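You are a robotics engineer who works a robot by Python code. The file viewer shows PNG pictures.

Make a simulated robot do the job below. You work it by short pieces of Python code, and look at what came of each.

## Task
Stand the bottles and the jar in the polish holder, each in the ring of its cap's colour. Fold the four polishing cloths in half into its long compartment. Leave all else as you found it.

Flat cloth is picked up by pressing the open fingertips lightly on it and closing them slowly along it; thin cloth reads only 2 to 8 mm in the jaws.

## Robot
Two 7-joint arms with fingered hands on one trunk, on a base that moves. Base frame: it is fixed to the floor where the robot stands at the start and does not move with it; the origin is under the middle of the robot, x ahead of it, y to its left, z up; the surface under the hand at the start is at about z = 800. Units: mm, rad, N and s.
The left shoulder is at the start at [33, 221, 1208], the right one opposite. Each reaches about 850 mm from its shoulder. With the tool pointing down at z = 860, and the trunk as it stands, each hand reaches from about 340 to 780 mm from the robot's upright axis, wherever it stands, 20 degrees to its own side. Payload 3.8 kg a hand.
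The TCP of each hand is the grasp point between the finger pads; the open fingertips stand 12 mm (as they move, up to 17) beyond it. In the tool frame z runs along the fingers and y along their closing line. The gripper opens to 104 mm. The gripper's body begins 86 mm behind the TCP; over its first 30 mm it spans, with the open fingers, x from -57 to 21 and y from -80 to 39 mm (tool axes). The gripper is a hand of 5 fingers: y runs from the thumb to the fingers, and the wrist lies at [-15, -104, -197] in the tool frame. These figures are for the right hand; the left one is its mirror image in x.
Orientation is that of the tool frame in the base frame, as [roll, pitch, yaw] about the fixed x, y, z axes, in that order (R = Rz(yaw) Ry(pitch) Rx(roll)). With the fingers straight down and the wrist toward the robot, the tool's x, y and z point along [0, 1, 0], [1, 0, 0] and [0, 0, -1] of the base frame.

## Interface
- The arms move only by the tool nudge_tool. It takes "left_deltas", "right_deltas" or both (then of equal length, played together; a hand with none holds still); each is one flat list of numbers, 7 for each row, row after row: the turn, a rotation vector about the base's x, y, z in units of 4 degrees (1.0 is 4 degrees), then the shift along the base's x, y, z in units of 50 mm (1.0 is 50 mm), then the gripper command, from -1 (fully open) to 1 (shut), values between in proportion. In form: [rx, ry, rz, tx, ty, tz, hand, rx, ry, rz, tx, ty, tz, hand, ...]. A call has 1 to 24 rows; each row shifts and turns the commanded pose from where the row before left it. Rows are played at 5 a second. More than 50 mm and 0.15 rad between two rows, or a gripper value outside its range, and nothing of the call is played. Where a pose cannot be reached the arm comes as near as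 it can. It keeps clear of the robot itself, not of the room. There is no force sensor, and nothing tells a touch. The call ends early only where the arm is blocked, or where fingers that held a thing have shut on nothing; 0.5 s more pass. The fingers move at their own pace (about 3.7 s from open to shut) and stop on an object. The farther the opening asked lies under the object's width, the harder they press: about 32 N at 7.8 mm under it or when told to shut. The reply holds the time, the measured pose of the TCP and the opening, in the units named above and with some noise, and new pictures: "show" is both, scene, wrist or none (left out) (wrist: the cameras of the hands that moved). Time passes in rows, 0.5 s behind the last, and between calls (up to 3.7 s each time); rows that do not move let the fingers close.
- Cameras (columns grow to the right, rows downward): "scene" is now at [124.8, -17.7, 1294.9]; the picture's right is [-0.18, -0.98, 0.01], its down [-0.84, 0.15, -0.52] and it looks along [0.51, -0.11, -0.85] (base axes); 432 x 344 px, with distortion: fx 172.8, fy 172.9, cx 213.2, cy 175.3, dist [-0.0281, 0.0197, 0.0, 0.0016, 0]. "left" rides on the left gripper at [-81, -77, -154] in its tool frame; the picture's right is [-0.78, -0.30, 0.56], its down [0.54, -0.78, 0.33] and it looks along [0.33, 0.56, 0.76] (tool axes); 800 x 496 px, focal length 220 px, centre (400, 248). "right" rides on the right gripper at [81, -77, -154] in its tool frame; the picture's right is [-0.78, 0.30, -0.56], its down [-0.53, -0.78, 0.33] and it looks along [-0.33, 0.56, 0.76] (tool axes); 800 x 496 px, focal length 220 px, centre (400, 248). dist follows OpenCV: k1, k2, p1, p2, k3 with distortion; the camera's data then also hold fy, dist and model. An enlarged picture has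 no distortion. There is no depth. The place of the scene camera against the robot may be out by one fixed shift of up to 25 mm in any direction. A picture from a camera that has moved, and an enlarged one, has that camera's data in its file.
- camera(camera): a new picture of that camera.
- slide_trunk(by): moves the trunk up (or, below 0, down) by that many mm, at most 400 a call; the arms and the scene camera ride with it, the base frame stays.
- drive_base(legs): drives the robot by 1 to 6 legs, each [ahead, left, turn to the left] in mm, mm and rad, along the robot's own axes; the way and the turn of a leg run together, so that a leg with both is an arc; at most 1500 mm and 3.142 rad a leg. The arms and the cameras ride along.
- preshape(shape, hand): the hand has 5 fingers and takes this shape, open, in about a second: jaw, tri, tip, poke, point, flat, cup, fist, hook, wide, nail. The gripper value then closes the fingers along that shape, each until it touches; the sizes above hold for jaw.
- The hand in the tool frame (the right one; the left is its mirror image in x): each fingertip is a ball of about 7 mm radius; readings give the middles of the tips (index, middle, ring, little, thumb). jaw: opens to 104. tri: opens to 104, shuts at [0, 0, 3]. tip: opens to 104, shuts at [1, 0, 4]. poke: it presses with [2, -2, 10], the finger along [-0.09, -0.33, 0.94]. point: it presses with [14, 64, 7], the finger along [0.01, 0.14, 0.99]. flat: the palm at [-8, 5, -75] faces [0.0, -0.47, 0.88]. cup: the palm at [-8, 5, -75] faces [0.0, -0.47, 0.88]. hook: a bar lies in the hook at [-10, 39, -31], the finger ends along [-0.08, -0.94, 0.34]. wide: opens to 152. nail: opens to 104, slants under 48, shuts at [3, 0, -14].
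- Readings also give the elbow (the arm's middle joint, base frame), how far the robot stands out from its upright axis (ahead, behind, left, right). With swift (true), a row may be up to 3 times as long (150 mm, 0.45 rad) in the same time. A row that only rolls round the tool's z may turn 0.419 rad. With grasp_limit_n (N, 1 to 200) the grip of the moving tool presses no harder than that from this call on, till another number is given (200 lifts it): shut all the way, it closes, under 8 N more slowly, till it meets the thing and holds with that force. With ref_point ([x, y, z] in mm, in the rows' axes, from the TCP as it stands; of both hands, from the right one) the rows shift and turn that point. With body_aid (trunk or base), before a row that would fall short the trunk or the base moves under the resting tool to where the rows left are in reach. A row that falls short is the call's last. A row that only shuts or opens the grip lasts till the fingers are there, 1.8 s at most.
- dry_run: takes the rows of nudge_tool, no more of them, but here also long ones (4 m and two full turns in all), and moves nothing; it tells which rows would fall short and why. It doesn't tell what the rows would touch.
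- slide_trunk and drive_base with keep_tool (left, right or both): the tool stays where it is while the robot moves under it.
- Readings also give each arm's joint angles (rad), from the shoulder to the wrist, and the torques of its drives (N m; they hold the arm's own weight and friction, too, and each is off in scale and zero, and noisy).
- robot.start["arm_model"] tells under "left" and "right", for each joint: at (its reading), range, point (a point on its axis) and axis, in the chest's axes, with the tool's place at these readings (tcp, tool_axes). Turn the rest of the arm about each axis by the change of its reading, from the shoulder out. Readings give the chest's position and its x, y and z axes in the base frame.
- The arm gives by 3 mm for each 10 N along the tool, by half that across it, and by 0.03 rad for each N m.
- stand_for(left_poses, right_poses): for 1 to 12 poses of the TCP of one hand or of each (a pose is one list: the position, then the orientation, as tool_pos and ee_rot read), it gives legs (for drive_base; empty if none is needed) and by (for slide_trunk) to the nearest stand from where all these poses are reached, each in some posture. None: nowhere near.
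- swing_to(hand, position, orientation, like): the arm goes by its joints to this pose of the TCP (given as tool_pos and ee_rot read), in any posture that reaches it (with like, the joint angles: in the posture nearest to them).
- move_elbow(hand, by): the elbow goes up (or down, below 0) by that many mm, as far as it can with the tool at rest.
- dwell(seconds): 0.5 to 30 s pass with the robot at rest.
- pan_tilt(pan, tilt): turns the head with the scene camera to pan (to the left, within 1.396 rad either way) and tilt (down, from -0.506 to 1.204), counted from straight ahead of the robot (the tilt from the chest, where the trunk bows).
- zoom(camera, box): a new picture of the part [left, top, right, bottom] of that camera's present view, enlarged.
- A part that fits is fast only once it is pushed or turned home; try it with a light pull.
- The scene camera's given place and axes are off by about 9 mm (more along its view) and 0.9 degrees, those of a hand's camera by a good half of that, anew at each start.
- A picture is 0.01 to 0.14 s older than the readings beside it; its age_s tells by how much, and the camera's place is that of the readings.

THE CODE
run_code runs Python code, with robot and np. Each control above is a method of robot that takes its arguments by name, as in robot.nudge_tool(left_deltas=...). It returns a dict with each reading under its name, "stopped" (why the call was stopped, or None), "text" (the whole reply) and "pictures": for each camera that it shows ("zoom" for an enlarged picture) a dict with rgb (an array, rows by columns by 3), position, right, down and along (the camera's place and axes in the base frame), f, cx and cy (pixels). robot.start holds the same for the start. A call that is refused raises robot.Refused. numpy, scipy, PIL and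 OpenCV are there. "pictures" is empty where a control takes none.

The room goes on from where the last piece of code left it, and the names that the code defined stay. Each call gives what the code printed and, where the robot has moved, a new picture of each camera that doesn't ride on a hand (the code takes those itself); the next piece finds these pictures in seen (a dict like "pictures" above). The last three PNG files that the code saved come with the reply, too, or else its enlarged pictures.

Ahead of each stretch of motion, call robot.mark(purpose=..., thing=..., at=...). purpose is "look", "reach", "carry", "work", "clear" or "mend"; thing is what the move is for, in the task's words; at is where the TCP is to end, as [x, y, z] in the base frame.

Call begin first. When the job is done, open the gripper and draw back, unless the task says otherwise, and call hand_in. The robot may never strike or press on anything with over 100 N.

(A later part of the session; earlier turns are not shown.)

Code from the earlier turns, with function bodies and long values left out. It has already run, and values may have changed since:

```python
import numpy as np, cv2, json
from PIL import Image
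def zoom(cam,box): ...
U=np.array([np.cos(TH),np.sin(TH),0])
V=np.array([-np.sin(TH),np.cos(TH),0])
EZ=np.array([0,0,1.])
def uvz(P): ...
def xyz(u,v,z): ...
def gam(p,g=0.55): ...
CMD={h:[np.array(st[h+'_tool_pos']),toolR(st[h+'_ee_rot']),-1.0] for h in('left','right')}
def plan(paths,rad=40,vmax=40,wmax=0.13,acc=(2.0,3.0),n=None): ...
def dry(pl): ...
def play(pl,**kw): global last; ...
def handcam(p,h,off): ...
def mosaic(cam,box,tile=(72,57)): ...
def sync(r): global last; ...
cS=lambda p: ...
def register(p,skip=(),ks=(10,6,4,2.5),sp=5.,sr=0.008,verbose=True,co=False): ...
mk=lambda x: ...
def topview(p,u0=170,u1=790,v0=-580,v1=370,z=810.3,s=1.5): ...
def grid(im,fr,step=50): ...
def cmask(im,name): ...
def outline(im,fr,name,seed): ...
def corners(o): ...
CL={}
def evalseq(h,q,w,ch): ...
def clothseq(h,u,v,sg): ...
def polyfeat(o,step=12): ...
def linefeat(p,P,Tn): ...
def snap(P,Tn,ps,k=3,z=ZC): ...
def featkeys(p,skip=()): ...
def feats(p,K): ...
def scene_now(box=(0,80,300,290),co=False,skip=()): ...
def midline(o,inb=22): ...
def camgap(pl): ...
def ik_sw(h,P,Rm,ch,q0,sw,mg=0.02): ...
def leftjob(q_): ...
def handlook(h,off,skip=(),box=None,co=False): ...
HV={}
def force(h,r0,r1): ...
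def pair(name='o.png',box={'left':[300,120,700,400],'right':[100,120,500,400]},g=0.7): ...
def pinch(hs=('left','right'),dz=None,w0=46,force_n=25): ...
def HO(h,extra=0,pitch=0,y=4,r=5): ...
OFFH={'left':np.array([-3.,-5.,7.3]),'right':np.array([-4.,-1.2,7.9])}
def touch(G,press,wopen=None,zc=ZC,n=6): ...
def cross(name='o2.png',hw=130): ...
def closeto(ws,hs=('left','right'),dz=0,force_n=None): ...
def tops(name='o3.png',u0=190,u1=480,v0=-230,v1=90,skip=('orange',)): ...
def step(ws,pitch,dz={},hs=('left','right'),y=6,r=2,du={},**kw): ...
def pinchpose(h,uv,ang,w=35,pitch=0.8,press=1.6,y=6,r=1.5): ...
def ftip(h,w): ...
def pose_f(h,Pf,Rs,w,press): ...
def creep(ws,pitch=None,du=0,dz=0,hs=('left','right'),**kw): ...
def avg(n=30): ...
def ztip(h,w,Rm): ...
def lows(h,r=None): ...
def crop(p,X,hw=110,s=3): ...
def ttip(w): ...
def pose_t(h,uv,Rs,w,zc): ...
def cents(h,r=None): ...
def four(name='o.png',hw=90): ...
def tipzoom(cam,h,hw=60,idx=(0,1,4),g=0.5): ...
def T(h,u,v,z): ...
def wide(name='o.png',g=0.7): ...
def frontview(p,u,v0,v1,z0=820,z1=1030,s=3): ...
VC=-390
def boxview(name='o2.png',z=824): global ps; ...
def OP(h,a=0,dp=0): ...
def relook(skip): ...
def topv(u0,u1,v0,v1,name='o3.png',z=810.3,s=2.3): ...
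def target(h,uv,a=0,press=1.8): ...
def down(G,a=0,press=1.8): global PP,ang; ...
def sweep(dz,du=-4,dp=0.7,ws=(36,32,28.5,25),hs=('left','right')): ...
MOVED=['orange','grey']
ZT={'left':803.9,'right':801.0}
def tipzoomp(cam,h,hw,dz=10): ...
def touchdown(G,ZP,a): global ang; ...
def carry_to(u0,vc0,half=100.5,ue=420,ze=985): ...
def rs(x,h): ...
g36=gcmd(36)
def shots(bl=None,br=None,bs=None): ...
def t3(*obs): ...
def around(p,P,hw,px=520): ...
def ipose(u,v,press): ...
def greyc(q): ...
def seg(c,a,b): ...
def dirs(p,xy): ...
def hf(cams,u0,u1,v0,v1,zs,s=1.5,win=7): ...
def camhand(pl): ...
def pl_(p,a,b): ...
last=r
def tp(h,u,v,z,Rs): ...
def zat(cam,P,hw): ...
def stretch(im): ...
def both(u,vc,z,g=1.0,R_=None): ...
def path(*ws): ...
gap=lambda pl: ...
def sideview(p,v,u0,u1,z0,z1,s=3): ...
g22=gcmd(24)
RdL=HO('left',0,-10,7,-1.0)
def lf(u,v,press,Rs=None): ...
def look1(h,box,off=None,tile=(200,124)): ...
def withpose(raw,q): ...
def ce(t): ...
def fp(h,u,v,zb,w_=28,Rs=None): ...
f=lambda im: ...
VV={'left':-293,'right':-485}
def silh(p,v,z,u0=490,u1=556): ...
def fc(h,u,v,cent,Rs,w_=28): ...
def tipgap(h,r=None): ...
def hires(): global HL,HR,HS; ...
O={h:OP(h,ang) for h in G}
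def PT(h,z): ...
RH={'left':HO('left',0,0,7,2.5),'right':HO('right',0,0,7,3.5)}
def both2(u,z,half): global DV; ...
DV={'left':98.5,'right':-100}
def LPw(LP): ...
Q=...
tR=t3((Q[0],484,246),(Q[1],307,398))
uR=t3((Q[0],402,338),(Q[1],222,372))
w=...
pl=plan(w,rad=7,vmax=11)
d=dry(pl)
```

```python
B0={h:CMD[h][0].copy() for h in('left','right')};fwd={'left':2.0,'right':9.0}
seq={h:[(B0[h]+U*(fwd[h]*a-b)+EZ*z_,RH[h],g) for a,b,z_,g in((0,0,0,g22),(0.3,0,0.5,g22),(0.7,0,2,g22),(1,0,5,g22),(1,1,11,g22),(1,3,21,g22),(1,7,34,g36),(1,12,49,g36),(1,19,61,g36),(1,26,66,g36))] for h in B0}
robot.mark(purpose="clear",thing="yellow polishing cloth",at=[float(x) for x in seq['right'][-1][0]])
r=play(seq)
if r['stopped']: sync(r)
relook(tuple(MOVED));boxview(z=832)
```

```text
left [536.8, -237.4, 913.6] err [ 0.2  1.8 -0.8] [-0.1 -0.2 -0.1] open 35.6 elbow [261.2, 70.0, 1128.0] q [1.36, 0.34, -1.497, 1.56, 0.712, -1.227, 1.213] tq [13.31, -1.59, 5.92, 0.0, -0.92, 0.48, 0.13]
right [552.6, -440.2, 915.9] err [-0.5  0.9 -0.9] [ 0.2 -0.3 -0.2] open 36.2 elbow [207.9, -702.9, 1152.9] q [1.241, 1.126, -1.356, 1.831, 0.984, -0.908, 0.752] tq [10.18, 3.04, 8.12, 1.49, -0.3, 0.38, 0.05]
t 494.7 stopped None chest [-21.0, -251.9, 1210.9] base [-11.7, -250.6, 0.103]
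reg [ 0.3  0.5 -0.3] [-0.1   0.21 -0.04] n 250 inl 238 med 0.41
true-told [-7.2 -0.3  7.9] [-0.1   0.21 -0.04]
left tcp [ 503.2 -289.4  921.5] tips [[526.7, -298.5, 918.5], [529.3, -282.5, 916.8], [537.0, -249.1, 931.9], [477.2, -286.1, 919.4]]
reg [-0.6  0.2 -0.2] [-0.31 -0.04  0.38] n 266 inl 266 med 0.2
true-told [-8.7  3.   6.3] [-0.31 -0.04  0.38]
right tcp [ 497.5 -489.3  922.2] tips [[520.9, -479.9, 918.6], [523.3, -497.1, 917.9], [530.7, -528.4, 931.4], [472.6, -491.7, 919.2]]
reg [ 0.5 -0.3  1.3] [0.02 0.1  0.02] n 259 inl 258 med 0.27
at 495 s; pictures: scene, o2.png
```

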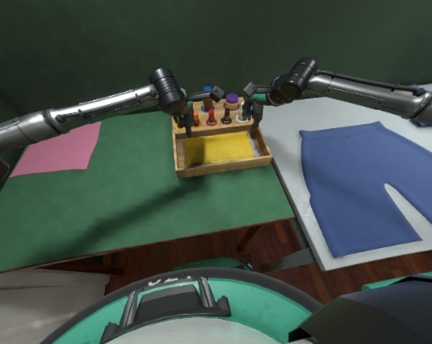

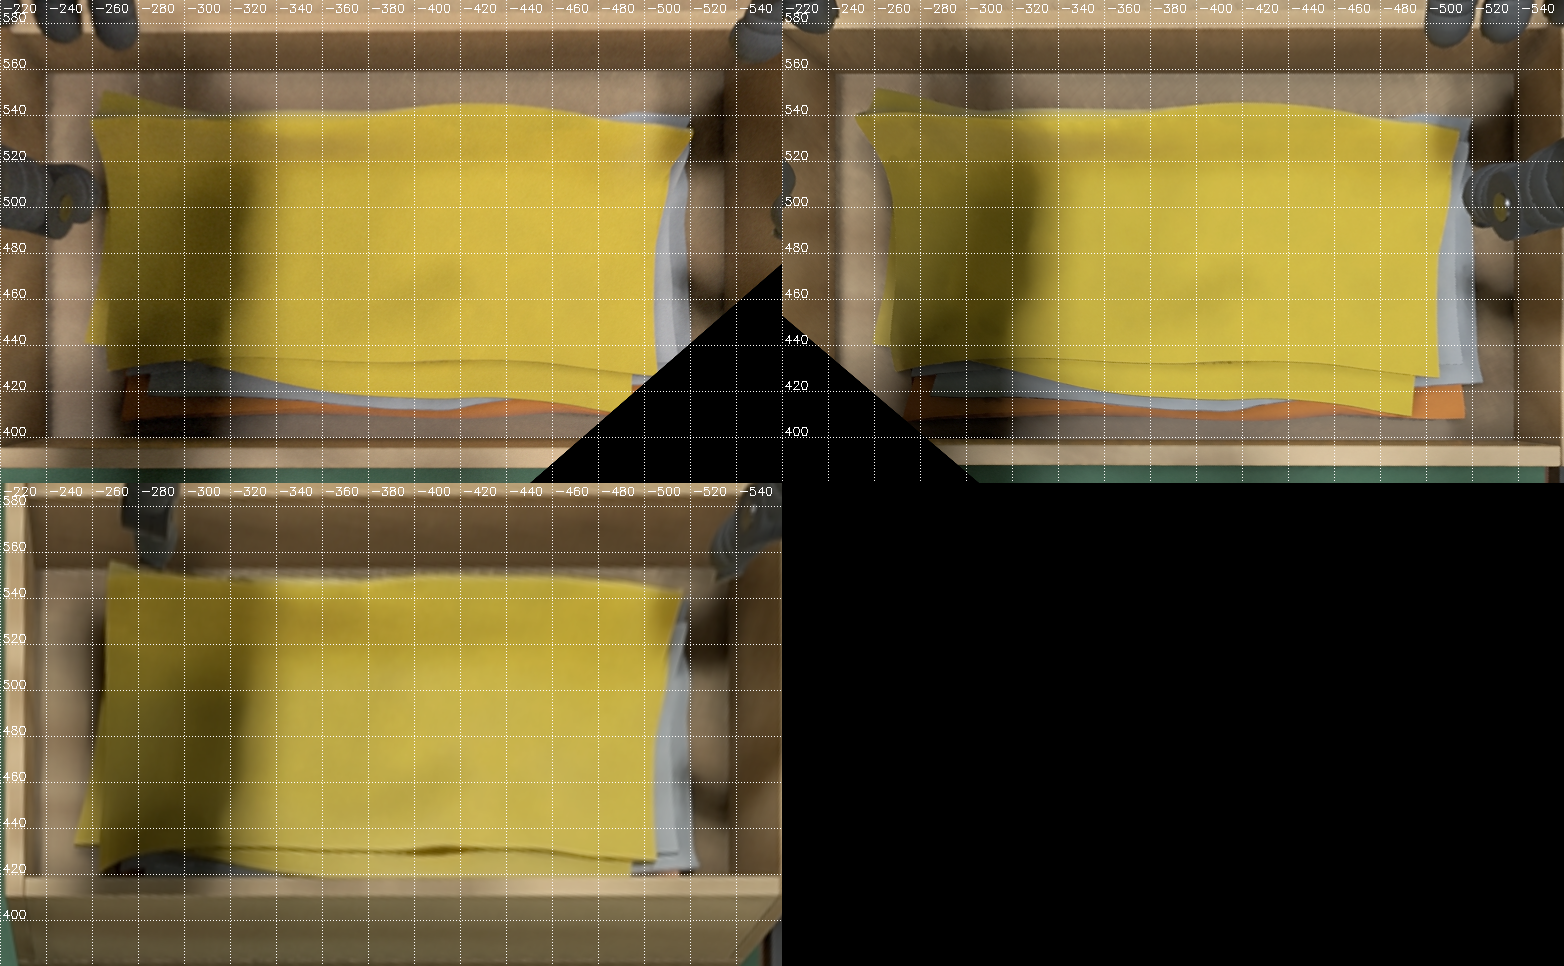

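```python
Mo=cv2.moments(np.array(CL['pink'],np.float32));cen=np.array([Mo['m10'],Mo['m01']])/Mo['m00'];print(cen)
tgt=np.array([410.,-54.]);dd=(tgt-cen)/np.linalg.norm(tgt-cen);S0=cen+dd*88;S1=S0+dd*np.linalg.norm(tgt-cen)*1.06;print(S0,S1)
OFFH['left']=np.array([-5.,-7.5,7.5])
w={'left':[(T('left',505,-170,925),O['left'],g36),(lf(S0[0]-5,S0[1]-35,-75),RdL,g36),(lf(*S0,-35),RdL,g36),(lf(*S0,-8),RdL,g36)]}
pl=plan(w,rad=35,vmax=42);d=dry(pl);print(d,len(pl['left']))
if 'every row' in d:
    robot.mark(purpose="reach",thing="pink polishing cloth",at=[float(x) for x in lf(*S0,2)])
    r=play(pl);r_free=r;print(cents('left'))
    seq={'left':[(lf(*S0,k),RdL,g36) for k in(-4.5,-1.5,0.3,0.9)]}
    r=play(seq);print(force('left',r_free,r).round(1),cents('left'),r['left_fingertips'])
```

```text
[618.82917083 202.34941152]
[563.24964957 134.12246071] [ 341.89072849 -137.6079155 ]
every row is in reach
left fingertips at the last pose, as now bent (base frame): [[554.0, 189.0, 818.0], [554.0, 206.0, 818.0], [556.0, 223.0, 822.0], [561.0, 238.0, 834.0], [504.0, 196.0, 828.0]] 14
left [529.6, 196.3, 826.5] err [ 0.1  1.2 -0.7] [ 0.1 -0.1 -0. ] open 35.6 elbow [145.9, 213.9, 1135.0] q [1.237, 0.974, -1.44, 1.182, 1.361, -0.817, 0.117] tq [11.98, 3.98, 5.19, -0.64, -0.35, 0.69, 0.14]
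t 497.9 stopped None chest [-20.7, -251.8, 1210.7] base [-11.7, -250.6, 0.103]
[818.7 818.  822.4 834.5 829.1]
left [529.9, 196.1, 819.3] err [0.4 1.  1. ] [ 0.1 -0.3  0.1] open 35.6 elbow [146.9, 212.0, 1131.9] q [1.223, 0.965, -1.44, 1.169, 1.356, -0.799, 0.117] tq [10.59, 3.64, 5.14, -1.15, -0.07, 0.34, 0.14]
t 498.9 stopped None chest [-21.0, -251.9, 1210.8] base [-11.7, -250.6, 0.103]
[1.5 0.7 0.6] [811.6 810.9 815.3 827.4 821.9] [[-5.9, 24.4, 3.4], [10.3, 25.0, 4.4], [28.0, 26.3, 0.1], [43.7, 28.6, -12.3], [0.2, -26.2, 2.0]]
at 499 s; pictures: scene
```

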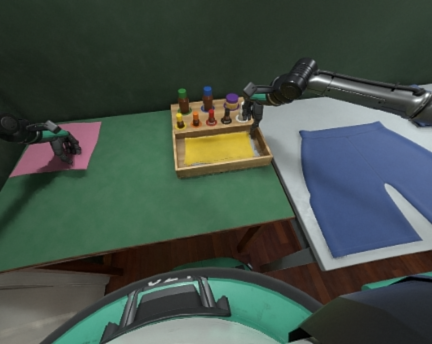

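```python
MOVED.append('pink')
Pr=CMD['right'][0].copy();OFFH['right']=np.array([-7,0,5.])
S_=S0+dd*4;Sm=(S0+S1)/2
w={'left':[(lf(*S_,1.6),RdL,g36),(lf(*Sm,2.0),RdL,g36),(lf(*S1,2.3),RdL,g36)],
   'right':[(Pr,RH['right'],g36),(Pr*0.7+0.3*T('right',440,-370,925),RH['right'],g36),(T('right',440,-370,925),OP('right',0),g36)]}
pl=plan(w,rad=1,vmax=17,acc=(3,2.5));d=dry(pl);print(d,camgap(pl))
if 'every row' in d:
    robot.mark(purpose="carry",thing="pink polishing cloth",at=[float(x) for x in w['left'][-1][0]])
    r=play(pl);print(force('left',r_free,r).round(1),cents('left'))
    ps=scene_now(box=(0,100,300,290),skip=tuple(MOVED))
    Image.fromarray(grid(*topview(ps,200,640,-260,200,z=810.3,s=1.7))).save('o1.png')
```

```text
every row is in reach
left fingertips at the last pose, as now bent (base frame): [[360.0, -104.0, 808.0], [360.0, -87.0, 809.0], [363.0, -70.0, 813.0], [367.0, -55.0, 824.0], [310.0, -96.0, 818.0]]
right fingertips at the last pose, as now bent (base frame): [[505.0, -312.0, 916.0], [508.0, -329.0, 916.0], [513.0, -345.0, 919.0], [518.0, -358.0, 932.0], [457.0, -329.0, 915.0]] [500, 491, 477, 460, 444, 427, 411, 395, 380, 364, 349, 334, 314, 295, 275, 257, 238, 221, 204, 189, 174, 163, 156, 153]
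left [337.6, -96.1, 819.0] err [1.2 1.3 2.1] [-0.  -0.4  0.2] open 34.8 elbow [136.1, 209.1, 1104.9] q [1.101, 0.956, -1.606, 2.229, 0.539, -1.262, 1.318] tq [6.68, 1.3, 3.58, 2.9, 0.07, 0.64, 0.23]
right [481.5, -322.8, 919.2] err [-0.2  1.4 -0.8] [ 0.2  0.  -0.1] open 36.2 elbow [246.0, -663.9, 1130.0] q [1.23, 0.93, -1.4, 2.089, 0.668, -1.213, 1.147] tq [9.21, 1.62, 8.04, 2.41, -0.62, 0.27, 0.02]
t 504.3 stopped None chest [-20.6, -251.5, 1210.0] base [-11.7, -250.6, 0.103]
[4.7 2.2 0.3] [809.2 810.6 814.9 827.1 821.5]
reg [-0.2  0.5 -0.7] [-0.04 -0.07 -0.01] n 260 inl 258 med 0.18
at 504 s; pictures: scene, o1.png
```

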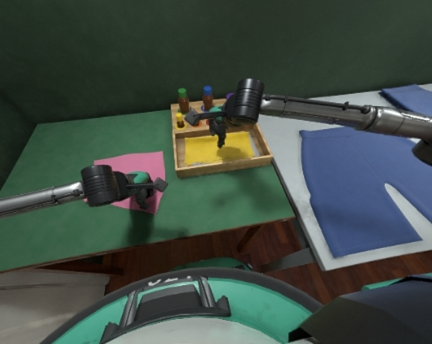

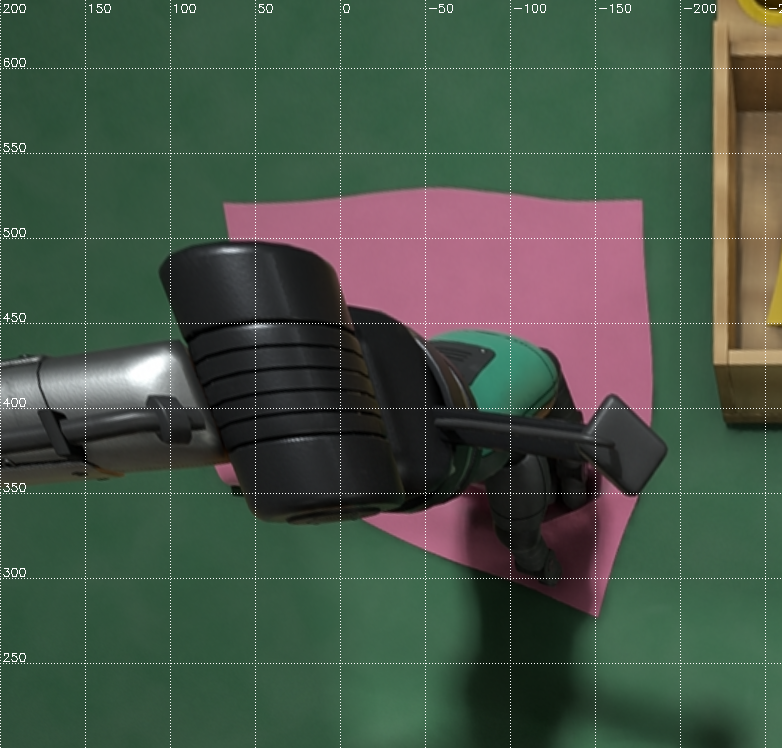

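```python
OFFH['left']=np.array([-4.,-3.7,8.5])
shots(bs=[70,130,190,230])
relook(tuple(MOVED))
```

```text
reg [1.6 0.1 1.5] [-0.07  0.35  0.04] n 34 inl 33 med 0.15
true-told [-3.4 -3.7  9.6] [-0.07  0.35  0.04]
left tcp [ 322.5 -132.7  828.6] tips [[344.7, -141.0, 819.0], [347.6, -125.3, 820.3], [357.9, -93.1, 836.7], [296.6, -129.4, 831.0]]
reg [-0.5  1.4 -0.2] [-0.3  -0.1   0.26] n 193 inl 193 med 0.19
true-told [-6.9  1.1  5.3] [-0.3  -0.1   0.26]
right tcp [ 440.1 -367.5  924.5] tips [[463.6, -358.2, 921.2], [466.0, -375.4, 921.3], [473.0, -406.0, 936.6], [415.3, -370.1, 920.9]]
at 504 s; pictures: z_right.png, z_left.png, z_scene.png
```

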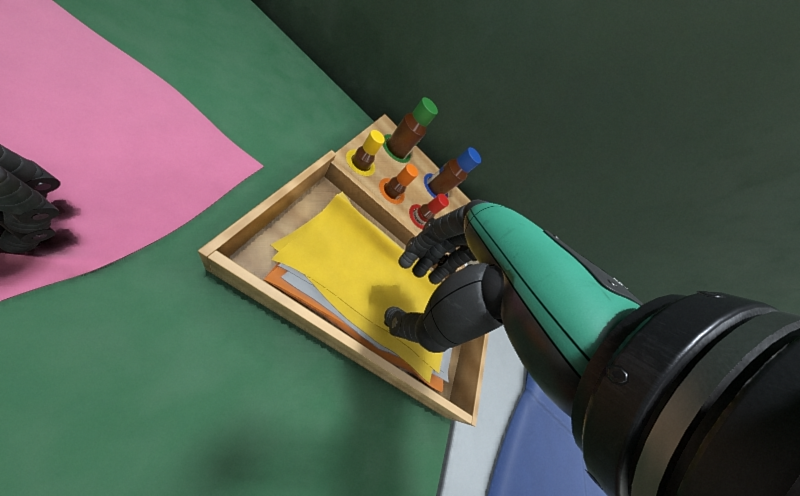

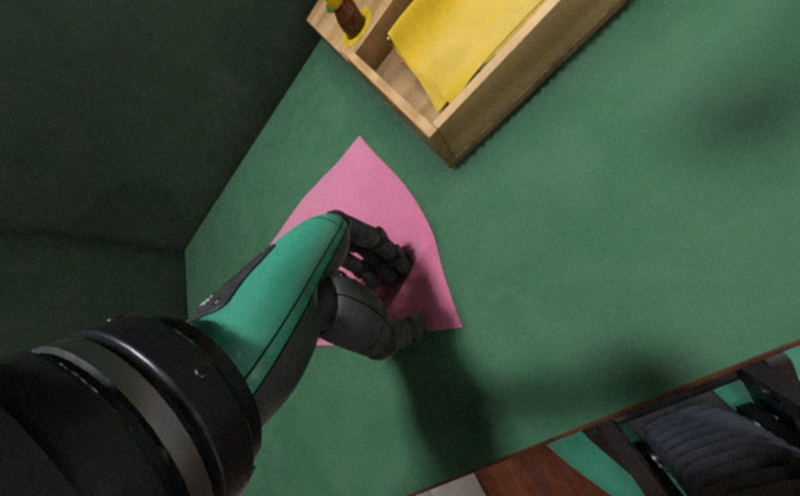

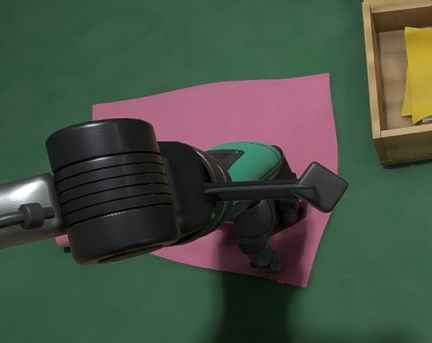

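```python
P0=CMD['left'][0].copy();OFFH['left']=np.array([-4.,-6,7.5])
w={'left':[(P0+[0,0,50],RdL,g36),(lf(355,45,-80),RdL,g36)]}
pl=plan(w,rad=30,vmax=35);d=dry(pl);print(d)
if 'every row' in d:
    robot.mark(purpose="mend",thing="pink polishing cloth",at=[float(x) for x in w['left'][-1][0]])
    r=play(pl);r_free=r
    relook(tuple(MOVED));ps=scene_now(box=(0,100,300,290),skip=tuple(MOVED))
    Image.fromarray(np.hstack([grid(*topview(p,240,560,-210,130,z=810.3,s=2.2)) for p in(HV['left'],ps)])).save('o1.png')
    a=zoom('scene',[70,140,170,220]);Image.fromarray(rs(a['rgb'],700)).save('z1.png')
```

```text
every row is in reach
left fingertips at the last pose, as now bent (base frame): [[354.0, 78.0, 890.0], [354.0, 95.0, 891.0], [356.0, 112.0, 895.0], [361.0, 127.0, 907.0], [304.0, 85.0, 901.0]]
left [330.4, 85.3, 899.0] err [ 0.2  1.2 -0.2] [ 0.1 -0.1 -0. ] open 36.2 elbow [-8.9, 265.9, 1199.0] q [1.175, 1.581, -1.422, 2.302, 1.004, -0.965, 0.763] tq [6.55, 4.93, 5.49, -0.38, -0.52, 0.45, 0.1]
t 506.6 stopped None chest [-20.5, -251.8, 1210.0] base [-11.7, -250.6, 0.103]
reg [ 0.8  3.4 -0.4] [-0.19  0.22 -0.42] n 45 inl 45 med 0.08
true-told [-3.3 -3.5  6.7] [-0.19  0.22 -0.42]
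left tcp [333.7  48.8 905.7] tips [[356.2, 40.5, 897.2], [358.7, 56.2, 897.3], [369.2, 88.2, 913.7], [307.8, 52.2, 908.2]]
reg [-0.6  1.5 -0.5] [-0.28 -0.13  0.27] n 194 inl 193 med 0.2
true-told [-7.   1.2  5. ] [-0.28 -0.13  0.27]
right tcp [ 440.1 -368.2  923.7] tips [[463.6, -358.9, 920.4], [466.0, -376.1, 920.5], [473.0, -406.6, 935.9], [415.3, -370.7, 920.1]]
reg [-0.3  0.1 -0.7] [-0.   -0.05 -0.  ] n 253 inl 251 med 0.18
at 507 s; pictures: scene, o1.png, z1.png
```

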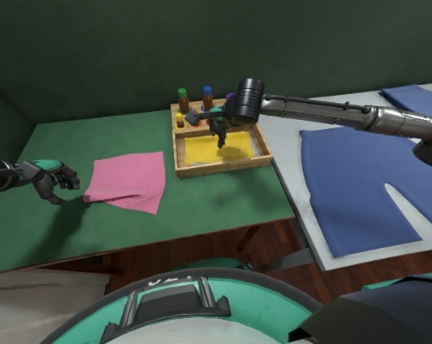

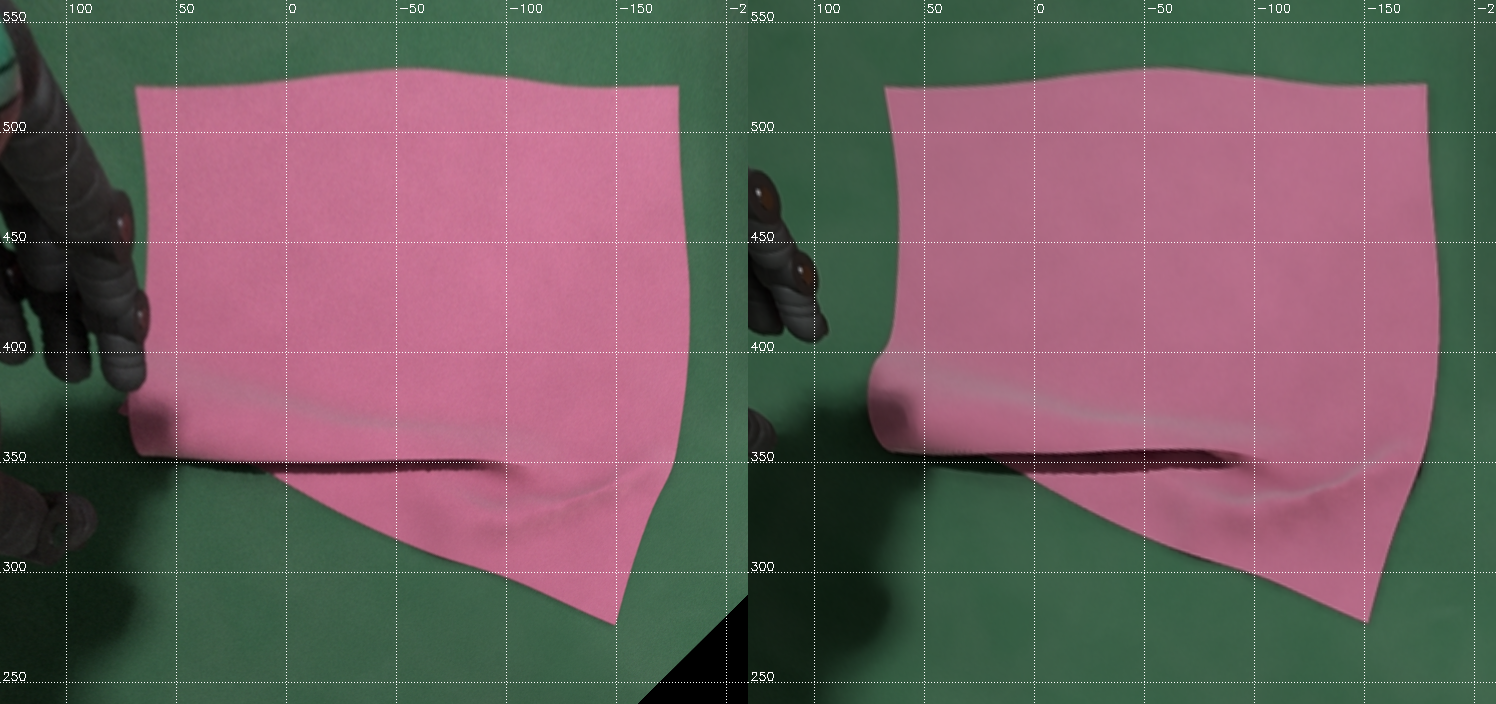

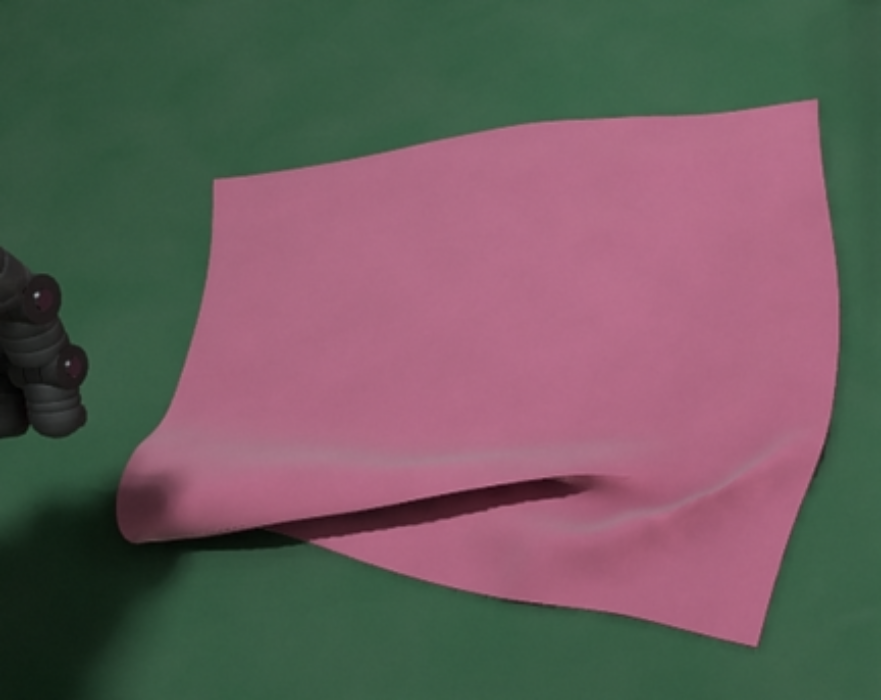

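```python
OFFH['left']=np.array([-3.5,-4,8.5])
A_=np.array([329.,-36.]);B_=np.array([262.,-55.])
w={'left':[(lf(*A_,-45),RdL,g36),(lf(*A_,-6),RdL,g36),(lf(*A_,2),RdL,g36),(lf(*B_,2),RdL,g36)]}
pl=plan(w,rad=3,vmax=30);print(dry(pl))
r0=last
for s in pl['left'][-3:]:
    print(uvz(s[0]).round(0))
print([j['range'] for j in robot.start['arm_model']['left']['joints']] if 'joints' in robot.start['arm_model']['left'] else list(robot.start['arm_model']['left'].keys()))
```

```text
every row is in reach
left fingertips at the last pose, as now bent (base frame): [[271.0, -33.0, 809.0], [271.0, -16.0, 809.0], [273.0, 1.0, 813.0], [278.0, 16.0, 825.0], [221.0, -26.0, 819.0]]
[263. -46. 817.]
[249. -50. 817.]
[243. -51. 817.]
['at', 'range', 'point', 'axis', 'slides', 'tcp', 'tool_axes']
at 507 s; pictures: scene
```

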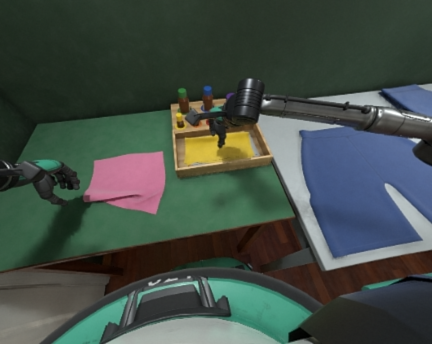

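```python
w={'left':[(lf(*A_,-45),RdL,g36),(lf(*A_,-7),RdL,g36)]}
pl=plan(w,rad=20,vmax=28)
robot.mark(purpose="mend",thing="pink polishing cloth",at=[float(x) for x in lf(*B_,2)])
r=play(pl);r_free=r
seq={'left':[(lf(*A_,k),RdL,g36) for k in(-3.5,-0.5,1.3,2.0)]}
r=play(seq);print(force('left',r_free,r).round(1),cents('left'),r['left_fingertips'])
p=zoom('left',[330,200,510,340]);Image.fromarray(gam(p,0.8)['rgb']).save('z1.png')
```

```text
left [311.6, -0.9, 825.9] err [-0.3  0.1 -0.3] [-0.  -0.1 -0. ] open 36.2 elbow [50.9, 254.9, 1152.1] q [1.073, 1.321, -1.588, 2.327, 0.595, -1.04, 1.147] tq [6.43, 4.56, 4.42, 0.9, -0.93, 0.32, 0.14]
t 508.5 stopped None chest [-20.5, -251.8, 1210.8] base [-11.7, -250.6, 0.103]
left [312.1, -0.8, 818.4] err [0.2 0.2 1.2] [-0.  -0.3 -0. ] open 36.4 elbow [53.1, 254.0, 1149.0] q [1.058, 1.311, -1.593, 2.311, 0.569, -1.026, 1.157] tq [5.38, 4.01, 3.85, 1.66, -0.64, 0.26, 0.19]
t 509.6 stopped None chest [-20.7, -251.9, 1210.8] base [-11.7, -250.6, 0.103]
[1.7 0.7 0.1] [809.6 810.  814.3 826.4 820.9] [[-6.0, 24.1, 4.6], [10.3, 25.0, 4.4], [28.0, 26.3, 0.1], [43.7, 28.6, -12.3], [0.2, -26.2, 2.0]]
at 510 s; pictures: scene, z1.png
```

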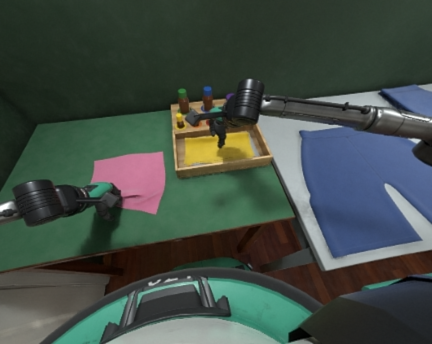

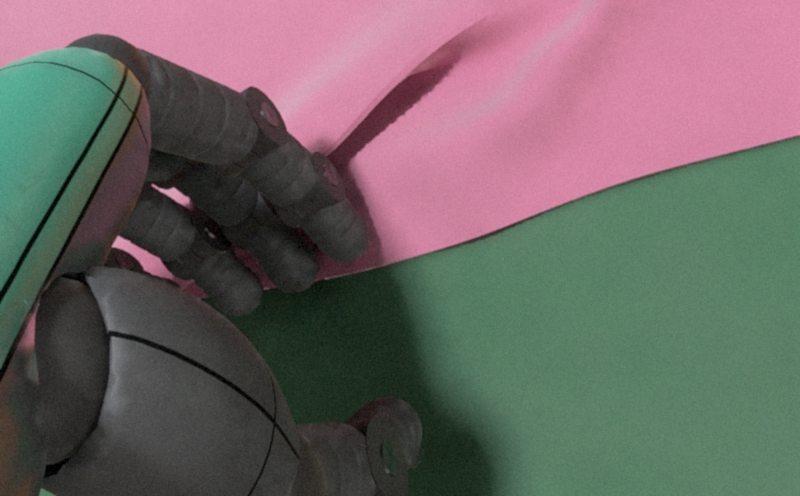

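```python
pl=plan({'left':[(lf(*(A_+[-2,0]),2.5),RdL,g36),(lf(*(A_*0.5+B_*0.5+[0,2]),2.5),RdL,g36),(lf(*B_,2.5),RdL,g36)]},rad=1,vmax=11,acc=(2,2))
r=play(pl);print(force('left',r_free,r).round(1),cents('left'))
ps=scene_now(box=(0,100,300,290),skip=tuple(MOVED))
Image.fromarray(grid(*topview(ps,200,560,-210,130,z=810.3,s=2.2))).save('o1.png')
```

```text
left [248.7, -26.3, 818.0] err [1.5 0.3 1.3] [-0.  -0.4  0.1] open 35.8 elbow [33.0, 256.9, 1148.9] q [0.949, 1.367, -1.637, 2.496, 0.363, -1.108, 1.311] tq [3.98, 4.44, 3.03, 2.74, 0.09, 0.32, 0.12]
t 511.9 stopped None chest [-20.4, -251.7, 1210.8] base [-11.7, -250.6, 0.103]
[ 5.9  0.9 -2. ] [809.2 809.6 813.9 826.1 820.5]
reg [ 0.2 -0.1  0.5] [ 0.    0.04 -0.  ] n 259 inl 257 med 0.2
at 512 s; pictures: scene, o1.png
```

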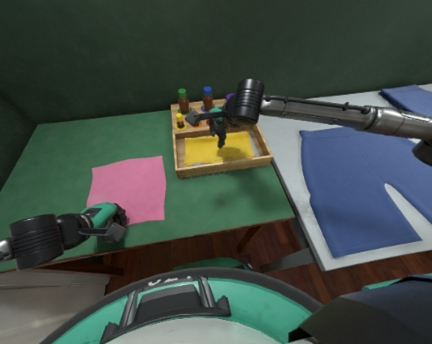

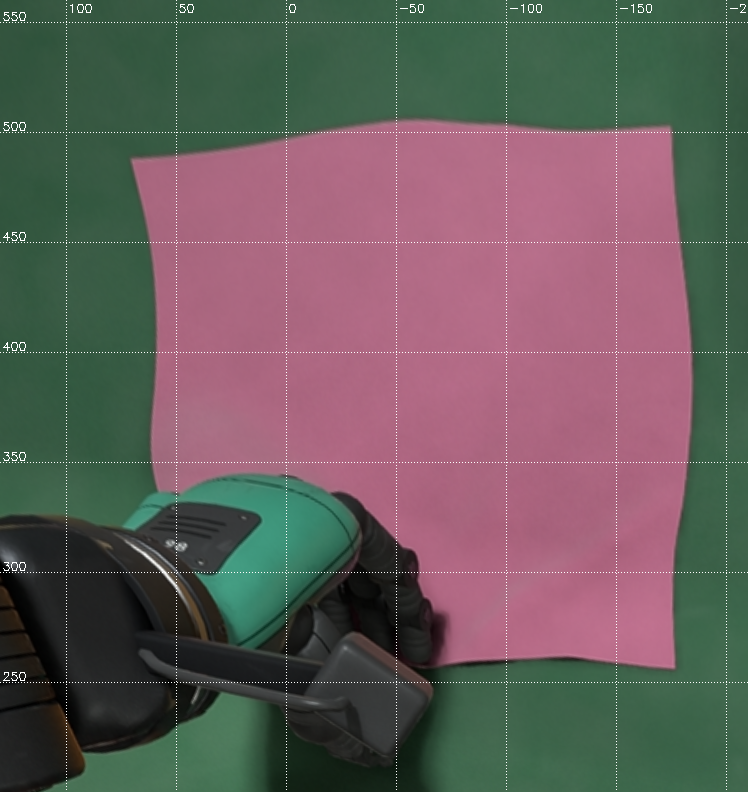

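```python
ang=3.0;G={'left':np.array([370.,37.]),'right':np.array([383.,-162.])}
OFFH['left']=np.array([-5.,-5.5,7.7]);OFFH['right']=np.array([-5.6,-3.4,6.1])
O={'left':OP('left',ang),'right':OP('right',ang,-0.3)}
P0=CMD['left'][0].copy();Pr=CMD['right'][0].copy()
w={'left':[(P0+[0,0,45],RdL,g36),(PT('left',885)-U*25,O['left'],g36),(PT('left',868),O['left'],g36)],
   'right':[(Pr*0.8+0.2*PT('right',920),CMD['right'][1],g36),(PT('right',912)-V*35,O['right'],g36),(PT('right',868),O['right'],g36)]}
pl=plan(w,rad=30,vmax=34);d=dry(pl);print(d,camgap(pl));print([uvz(s[0]+OFFH['right']).round(0).tolist() for s in pl['right']])
if 'every row' in d and min(camgap(pl))>=48:
    robot.mark(purpose="reach",thing="pink polishing cloth",at=[float(x) for x in PT('right',811)])
    r=play(pl,grasp_limit_n=6);r_free=r
    relook(tuple(MOVED));topv(210,530,-220,110,s=2.3)
```

```text
left hand would fall short: row 2 (row 2: joint 4 at its end (1 is at the shoulder); short by 24.0 mm and 0.0 rad; another posture of the arm reaches the last pose; with body_aid the robot looks for a place from which the rows are in reach)
left fingertips at the last pose, as now bent (base frame): [[393.0, 74.0, 864.0], [394.0, 91.0, 864.0], [394.0, 108.0, 869.0], [396.0, 123.0, 881.0], [343.0, 79.0, 864.0]]
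right fingertips at the last pose, as now bent (base frame): [[425.0, -106.0, 864.0], [430.0, -123.0, 864.0], [435.0, -139.0, 866.0], [441.0, -152.0, 879.0], [379.0, -125.0, 864.0]] [243, 215, 187, 161, 136, 113, 90, 67, 55, 51]
[[438.0, -364.0, 926.0], [432.0, -340.0, 926.0], [422.0, -311.0, 925.0], [412.0, -282.0, 923.0], [402.0, -253.0, 921.0], [393.0, -224.0, 920.0], [385.0, -196.0, 911.0], [383.0, -177.0, 893.0], [383.0, -166.0, 879.0], [383.0, -162.0, 874.0]]
at 512 s; pictures: scene
```

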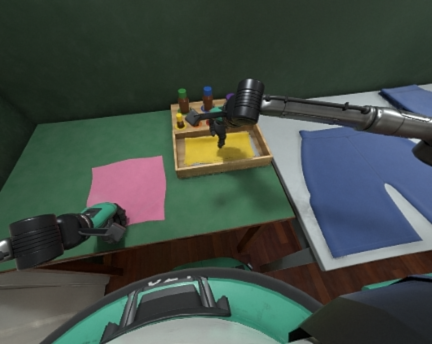

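```python
w={'left':[(P0+[0,0,7]+U*2,RdL,g36),(P0+[0,0,28]+U*30+V*15,RdL,g36),(PT('left',876)-U*25-V*10,O['left'],g36),(PT('left',868),O['left'],g36)],
   'right':[(Pr,CMD['right'][1],g36),(Pr*0.8+0.2*PT('right',920),CMD['right'][1],g36),(PT('right',912)-V*35,O['right'],g36),(PT('right',868),O['right'],g36)]}
pl=plan(w,rad=20,vmax=32,acc=(3,3));d=dry(pl);print(d,camgap(pl));print([(s[0]-P0).round(1).tolist() for s in pl['left'][:4]])
if 'every row' in d and min(camgap(pl))>=48:
    robot.mark(purpose="reach",thing="pink polishing cloth",at=[float(x) for x in PT('right',811)])
    r=play(pl,grasp_limit_n=6);r_free=r
    if r['stopped']: sync(r)
    relook(tuple(MOVED));topv(210,530,-220,110,s=2.3)
```

```text
every row is in reach
left fingertips at the last pose, as now bent (base frame): [[393.0, 75.0, 864.0], [394.0, 92.0, 864.0], [394.0, 109.0, 869.0], [396.0, 123.0, 881.0], [343.0, 79.0, 864.0]]
right fingertips at the last pose, as now bent (base frame): [[425.0, -106.0, 864.0], [430.0, -122.0, 864.0], [435.0, -139.0, 866.0], [441.0, -152.0, 879.0], [378.0, -125.0, 863.0]] [249, 230, 200, 175, 152, 129, 107, 83, 64, 54, 51]
[[2.9, 1.3, 5.5], [12.8, 7.5, 15.5], [28.2, 19.1, 26.8], [42.8, 33.5, 34.5]]
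left [368.8, 79.7, 868.4] err [-0.7  0.4  0.4] [ 0.1 -0.1  0.1] open 36.2 elbow [10.0, 264.0, 1182.0] q [1.075, 1.499, -1.471, 2.253, 0.602, -0.827, 1.068] tq [6.42, 4.65, 4.88, 0.01, -0.99, 0.5, 0.16]
right [402.4, -118.2, 867.2] err [-0.5  1.4 -0.8] [ 0.  -0.1 -0.3] open 36.2 elbow [303.1, -492.0, 1075.9] q [1.182, 0.276, -1.566, 1.831, 0.442, -1.449, 1.429] tq [9.73, -1.6, 7.37, 4.58, -0.9, 0.09, 0.07]
t 514.6 stopped None chest [-20.4, -251.5, 1210.3] base [-11.7, -250.6, 0.103]
reg [-0.4 -0.  -0.9] [ 0.05  0.08 -0.03] n 40 inl 40 med 0.04
true-told [-5.6 -5.4  6.7] [ 0.05  0.08 -0.03]
left tcp [368.8  37.6 875.1] tips [[393.7, 29.9, 872.0], [394.5, 46.3, 871.4], [400.0, 79.0, 889.0], [342.7, 39.6, 872.7]]
reg [0.5 1.8 0. ] [-0.19 -0.09  0.23] n 40 inl 40 med 0.05
true-told [-4.6 -1.7  6.5] [-0.19 -0.09  0.23]
right tcp [ 383.9 -159.   873.7] tips [[406.8, -148.5, 870.2], [410.1, -165.6, 870.4], [418.7, -195.7, 885.8], [359.2, -162.8, 870.1]]
at 515 s; pictures: scene, o3.png
```

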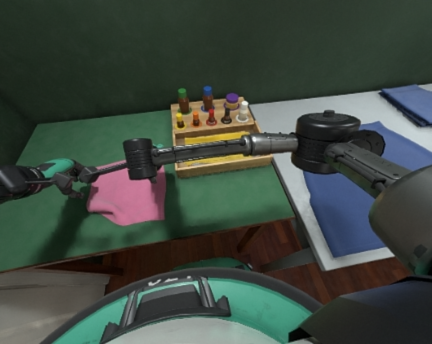

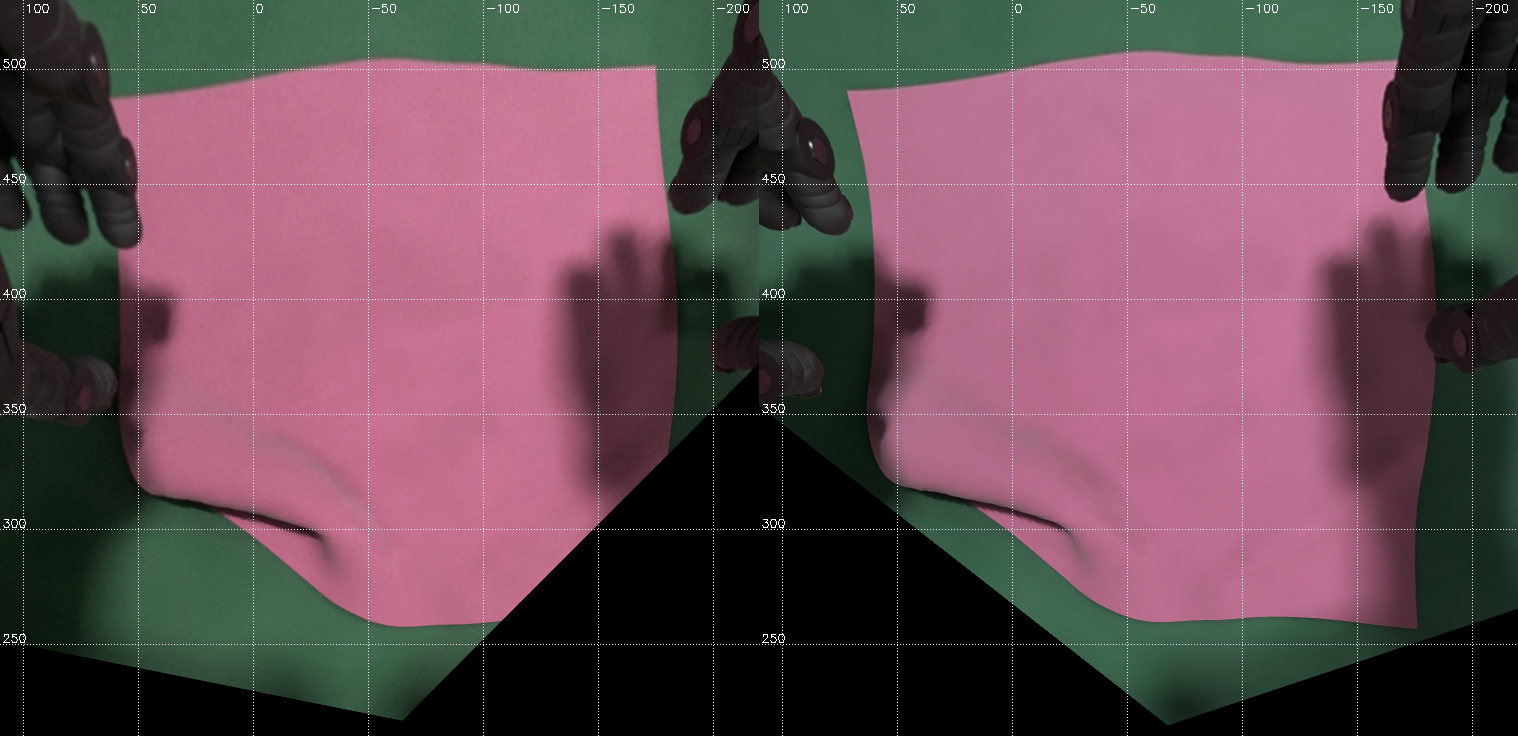

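```python
OFFH['left']=np.array([-3.8,-4.3,8.5])
def arc(k,press):
    Rs=HO('left',-3+34*k,-10,7,0.5)
    a=np.radians(40-45*k);mid=np.array([262,-48])+(53+3*k)*np.array([np.sin(a),np.cos(a)])
    t=(Rs@np.array([10.7,25,4.]));P=xyz(*mid,0)-OFFH['left']-t;P[2]=ZT['left']-ztip('left',33,Rs).min()-press;return (P,Rs,g36)
Pr=CMD['right'][0].copy();Pb=Pr-V*25+[0,0,25]
w={'left':[arc(0,-48),arc(0,-8)],'right':[(Pb,O['right'],g36),(Pb,O['right'],g36)]}
pl=plan(w,rad=18,vmax=28)
full={'left':pl['left']+[arc(k,2.4) for k in np.linspace(0,1,9)]};full['right']=pl['right']+[pl['right'][-1]]*9
print(dry(full),camgap(full));print([uvz(arc(k,2)[0]+OFFH['left']).round(0) for k in(0,0.5,1)])
```

```text
every row is in reach
left fingertips at the last pose, as now bent (base frame): [[267.0, 24.0, 808.0], [259.0, 38.0, 808.0], [252.0, 54.0, 812.0], [248.0, 69.0, 823.0], [221.0, 4.0, 818.0]]
right fingertips at the last pose, as now bent (base frame): [[428.0, -131.0, 889.0], [432.0, -147.0, 889.0], [438.0, -164.0, 891.0], [443.0, -177.0, 904.0], [381.0, -150.0, 888.0]] [50, 52, 60, 70, 81, 92, 99, 101, 107, 104, 102, 99, 97, 94, 91, 89, 86]
[array([271., -14., 826.]), array([256., -10., 826.]), array([240., -12., 826.])]
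at 515 s; pictures: scene
```

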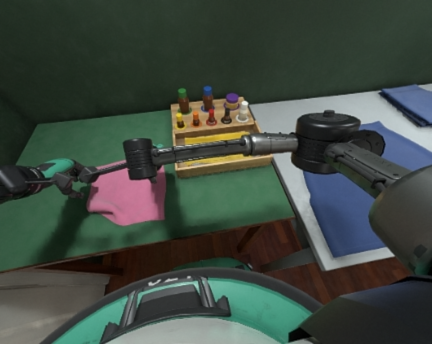

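```python
robot.mark(purpose="mend",thing="pink polishing cloth",at=[float(x) for x in arc(1,2)[0]])
r=play(pl);r_free=r
seq={'left':[arc(0,k) for k in(-4,-0.5,1.5,2.3)]}
r=play(seq);print(force('left',r_free,r).round(1),cents('left'),r['left_fingertips'])
p=zoom('left',[330,200,510,340]);q=zat('right',xyz(295,0,820),55)
Image.fromarray(np.vstack([gam(p,0.7)['rgb'],gam(q,0.7)['rgb']])).save('z1.png')
```

```text
left [274.1, 18.2, 826.7] err [-0.4  0.6 -0.4] [ 0.2 -0.1  0.2] open 36.2 elbow [7.0, 263.9, 1174.1] q [0.949, 1.492, -1.529, 2.416, 0.569, -0.918, 1.086] tq [5.68, 4.96, 4.58, 1.78, -0.63, 0.49, 0.09]
right [405.0, -143.6, 891.9] err [-0.4  0.8 -1.1] [ 0.1 -0.1 -0.3] open 36.2 elbow [304.0, -518.0, 1086.0] q [1.204, 0.367, -1.524, 1.936, 0.482, -1.48, 1.401] tq [10.17, -1.76, 7.22, 3.89, -0.83, 0.06, 0.04]
t 516.7 stopped None chest [-20.6, -251.7, 1210.3] base [-11.7, -250.6, 0.103]
left [274.9, 18.6, 818.1] err [0.4 1.  1.3] [ 0.1 -0.5  0.2] open 36.4 elbow [8.9, 263.0, 1170.9] q [0.932, 1.478, -1.538, 2.396, 0.534, -0.901, 1.101] tq [3.66, 6.28, 2.88, 1.84, -0.26, 0.18, 0.1]
t 517.7 stopped None chest [-20.7, -251.9, 1210.4] base [-11.7, -250.6, 0.103]
[ 2.8 -0.5  1.8] [810.2 809.5 813.4 825.2 820.5] [[-5.7, 24.0, 3.9], [10.3, 25.0, 4.4], [28.0, 26.3, 0.1], [43.7, 28.6, -12.3], [0.2, -26.2, 2.0]]
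at 518 s; pictures: scene, z1.png
```

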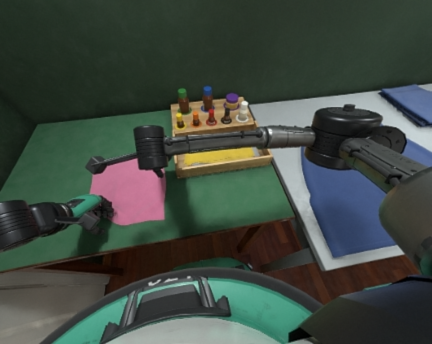

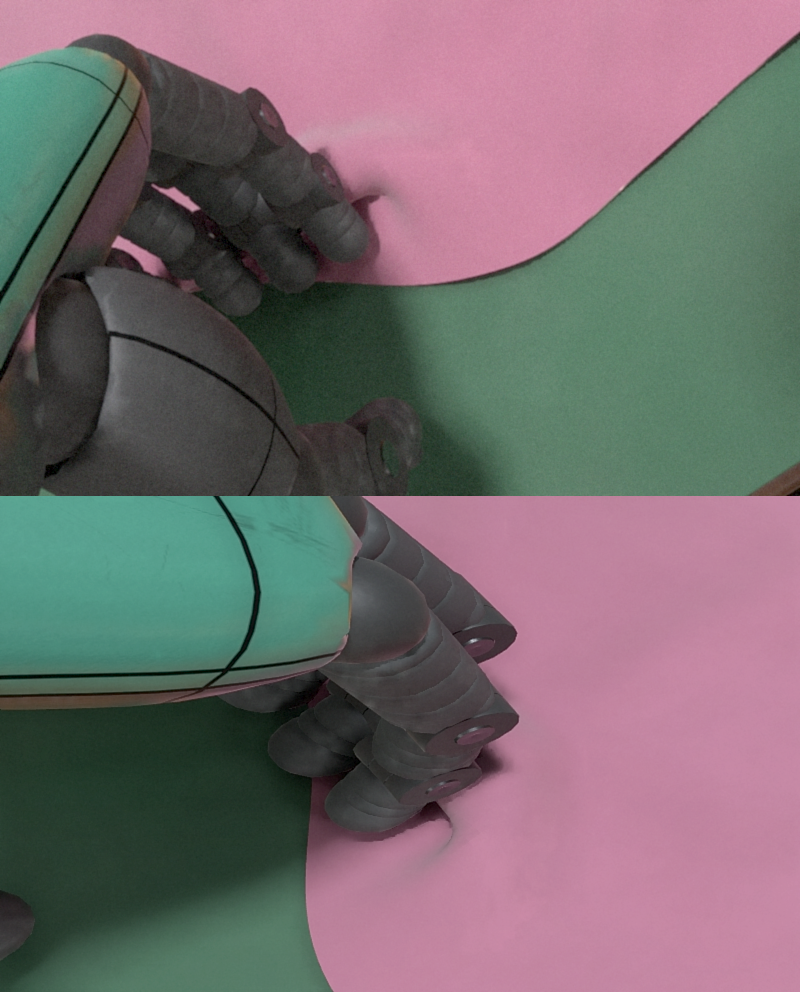

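```python
seq={'left':[arc(k,2.7) for k in(0.03,0.12,0.24,0.37,0.5,0.63,0.76,0.88,0.97,1.0)]}
r=play(seq);print(force('left',r_free,r).round(1),cents('left'))
if r['stopped']: sync(r)
shots(bl=[220,150,560,420],br=[0,60,300,330],bs=[70,150,180,240])
```

```text
left [244.2, 17.4, 817.6] err [0.8 0.8 1.3] [ 0.1 -0.3  0.1] open 36.0 elbow [22.0, 260.0, 1156.9] q [0.944, 1.414, -1.641, 2.501, 0.36, -1.292, 1.796] tq [3.62, 4.58, 2.66, 2.47, 0.38, -0.1, 0.04]
t 520.1 stopped None chest [-20.3, -251.8, 1210.6] base [-11.7, -250.6, 0.103]
[ 5.5 -0.4 -0.4] [809.7 808.9 812.9 824.6 820.1]
at 520 s; pictures: scene, z_right.png, z_left.png, z_scene.png
```

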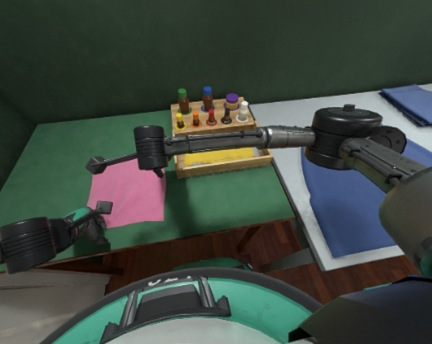

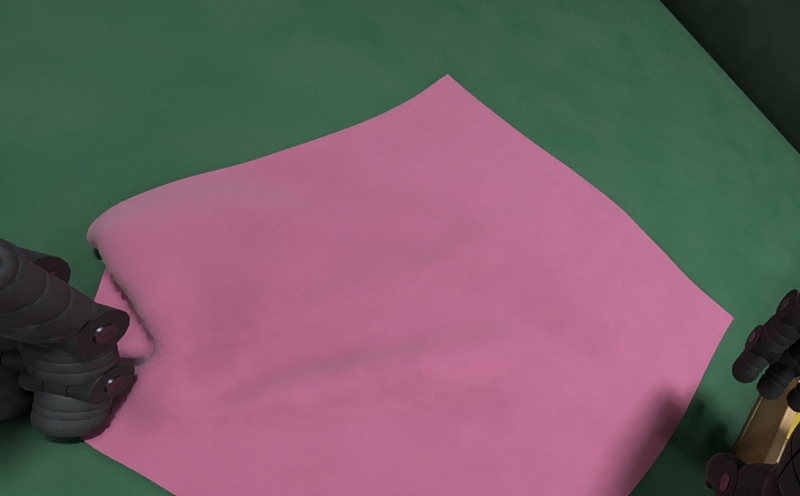

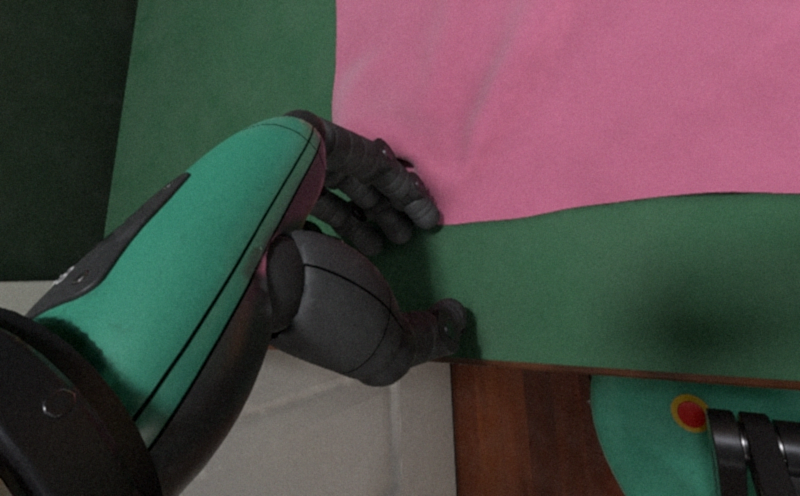

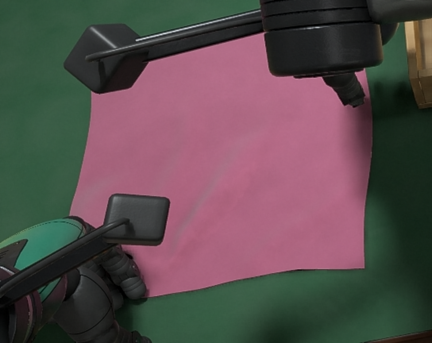

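```python
raw=mosaic('right',[0,60,330,400],tile=(200,124));HR=register(handcam(raw,'right',np.array([-5.2,-2.5,6.2])),ks=(14,8,4,2.5),skip=tuple(MOVED),sr=0.008) if False else handcam(raw,'right',np.array([-5.2,-2.5,6.2]))
ps=scene_now(box=(0,100,300,290),skip=tuple(MOVED))
Image.fromarray(np.hstack([grid(*topview(p,220,520,-200,100,z=810.3,s=2.5)) for p in(HR,ps)])).save('o1.png')
a=zoom('right',[10,160,130,290]);Image.fromarray(gam(a,0.7)['rgb']).save('z1.png')
```

```text
reg [ 0.4 -0.6 -0.1] [0.03 0.02 0.02] n 398 inl 398 med 0.28
at 520 s; pictures: o1.png, z1.png
```

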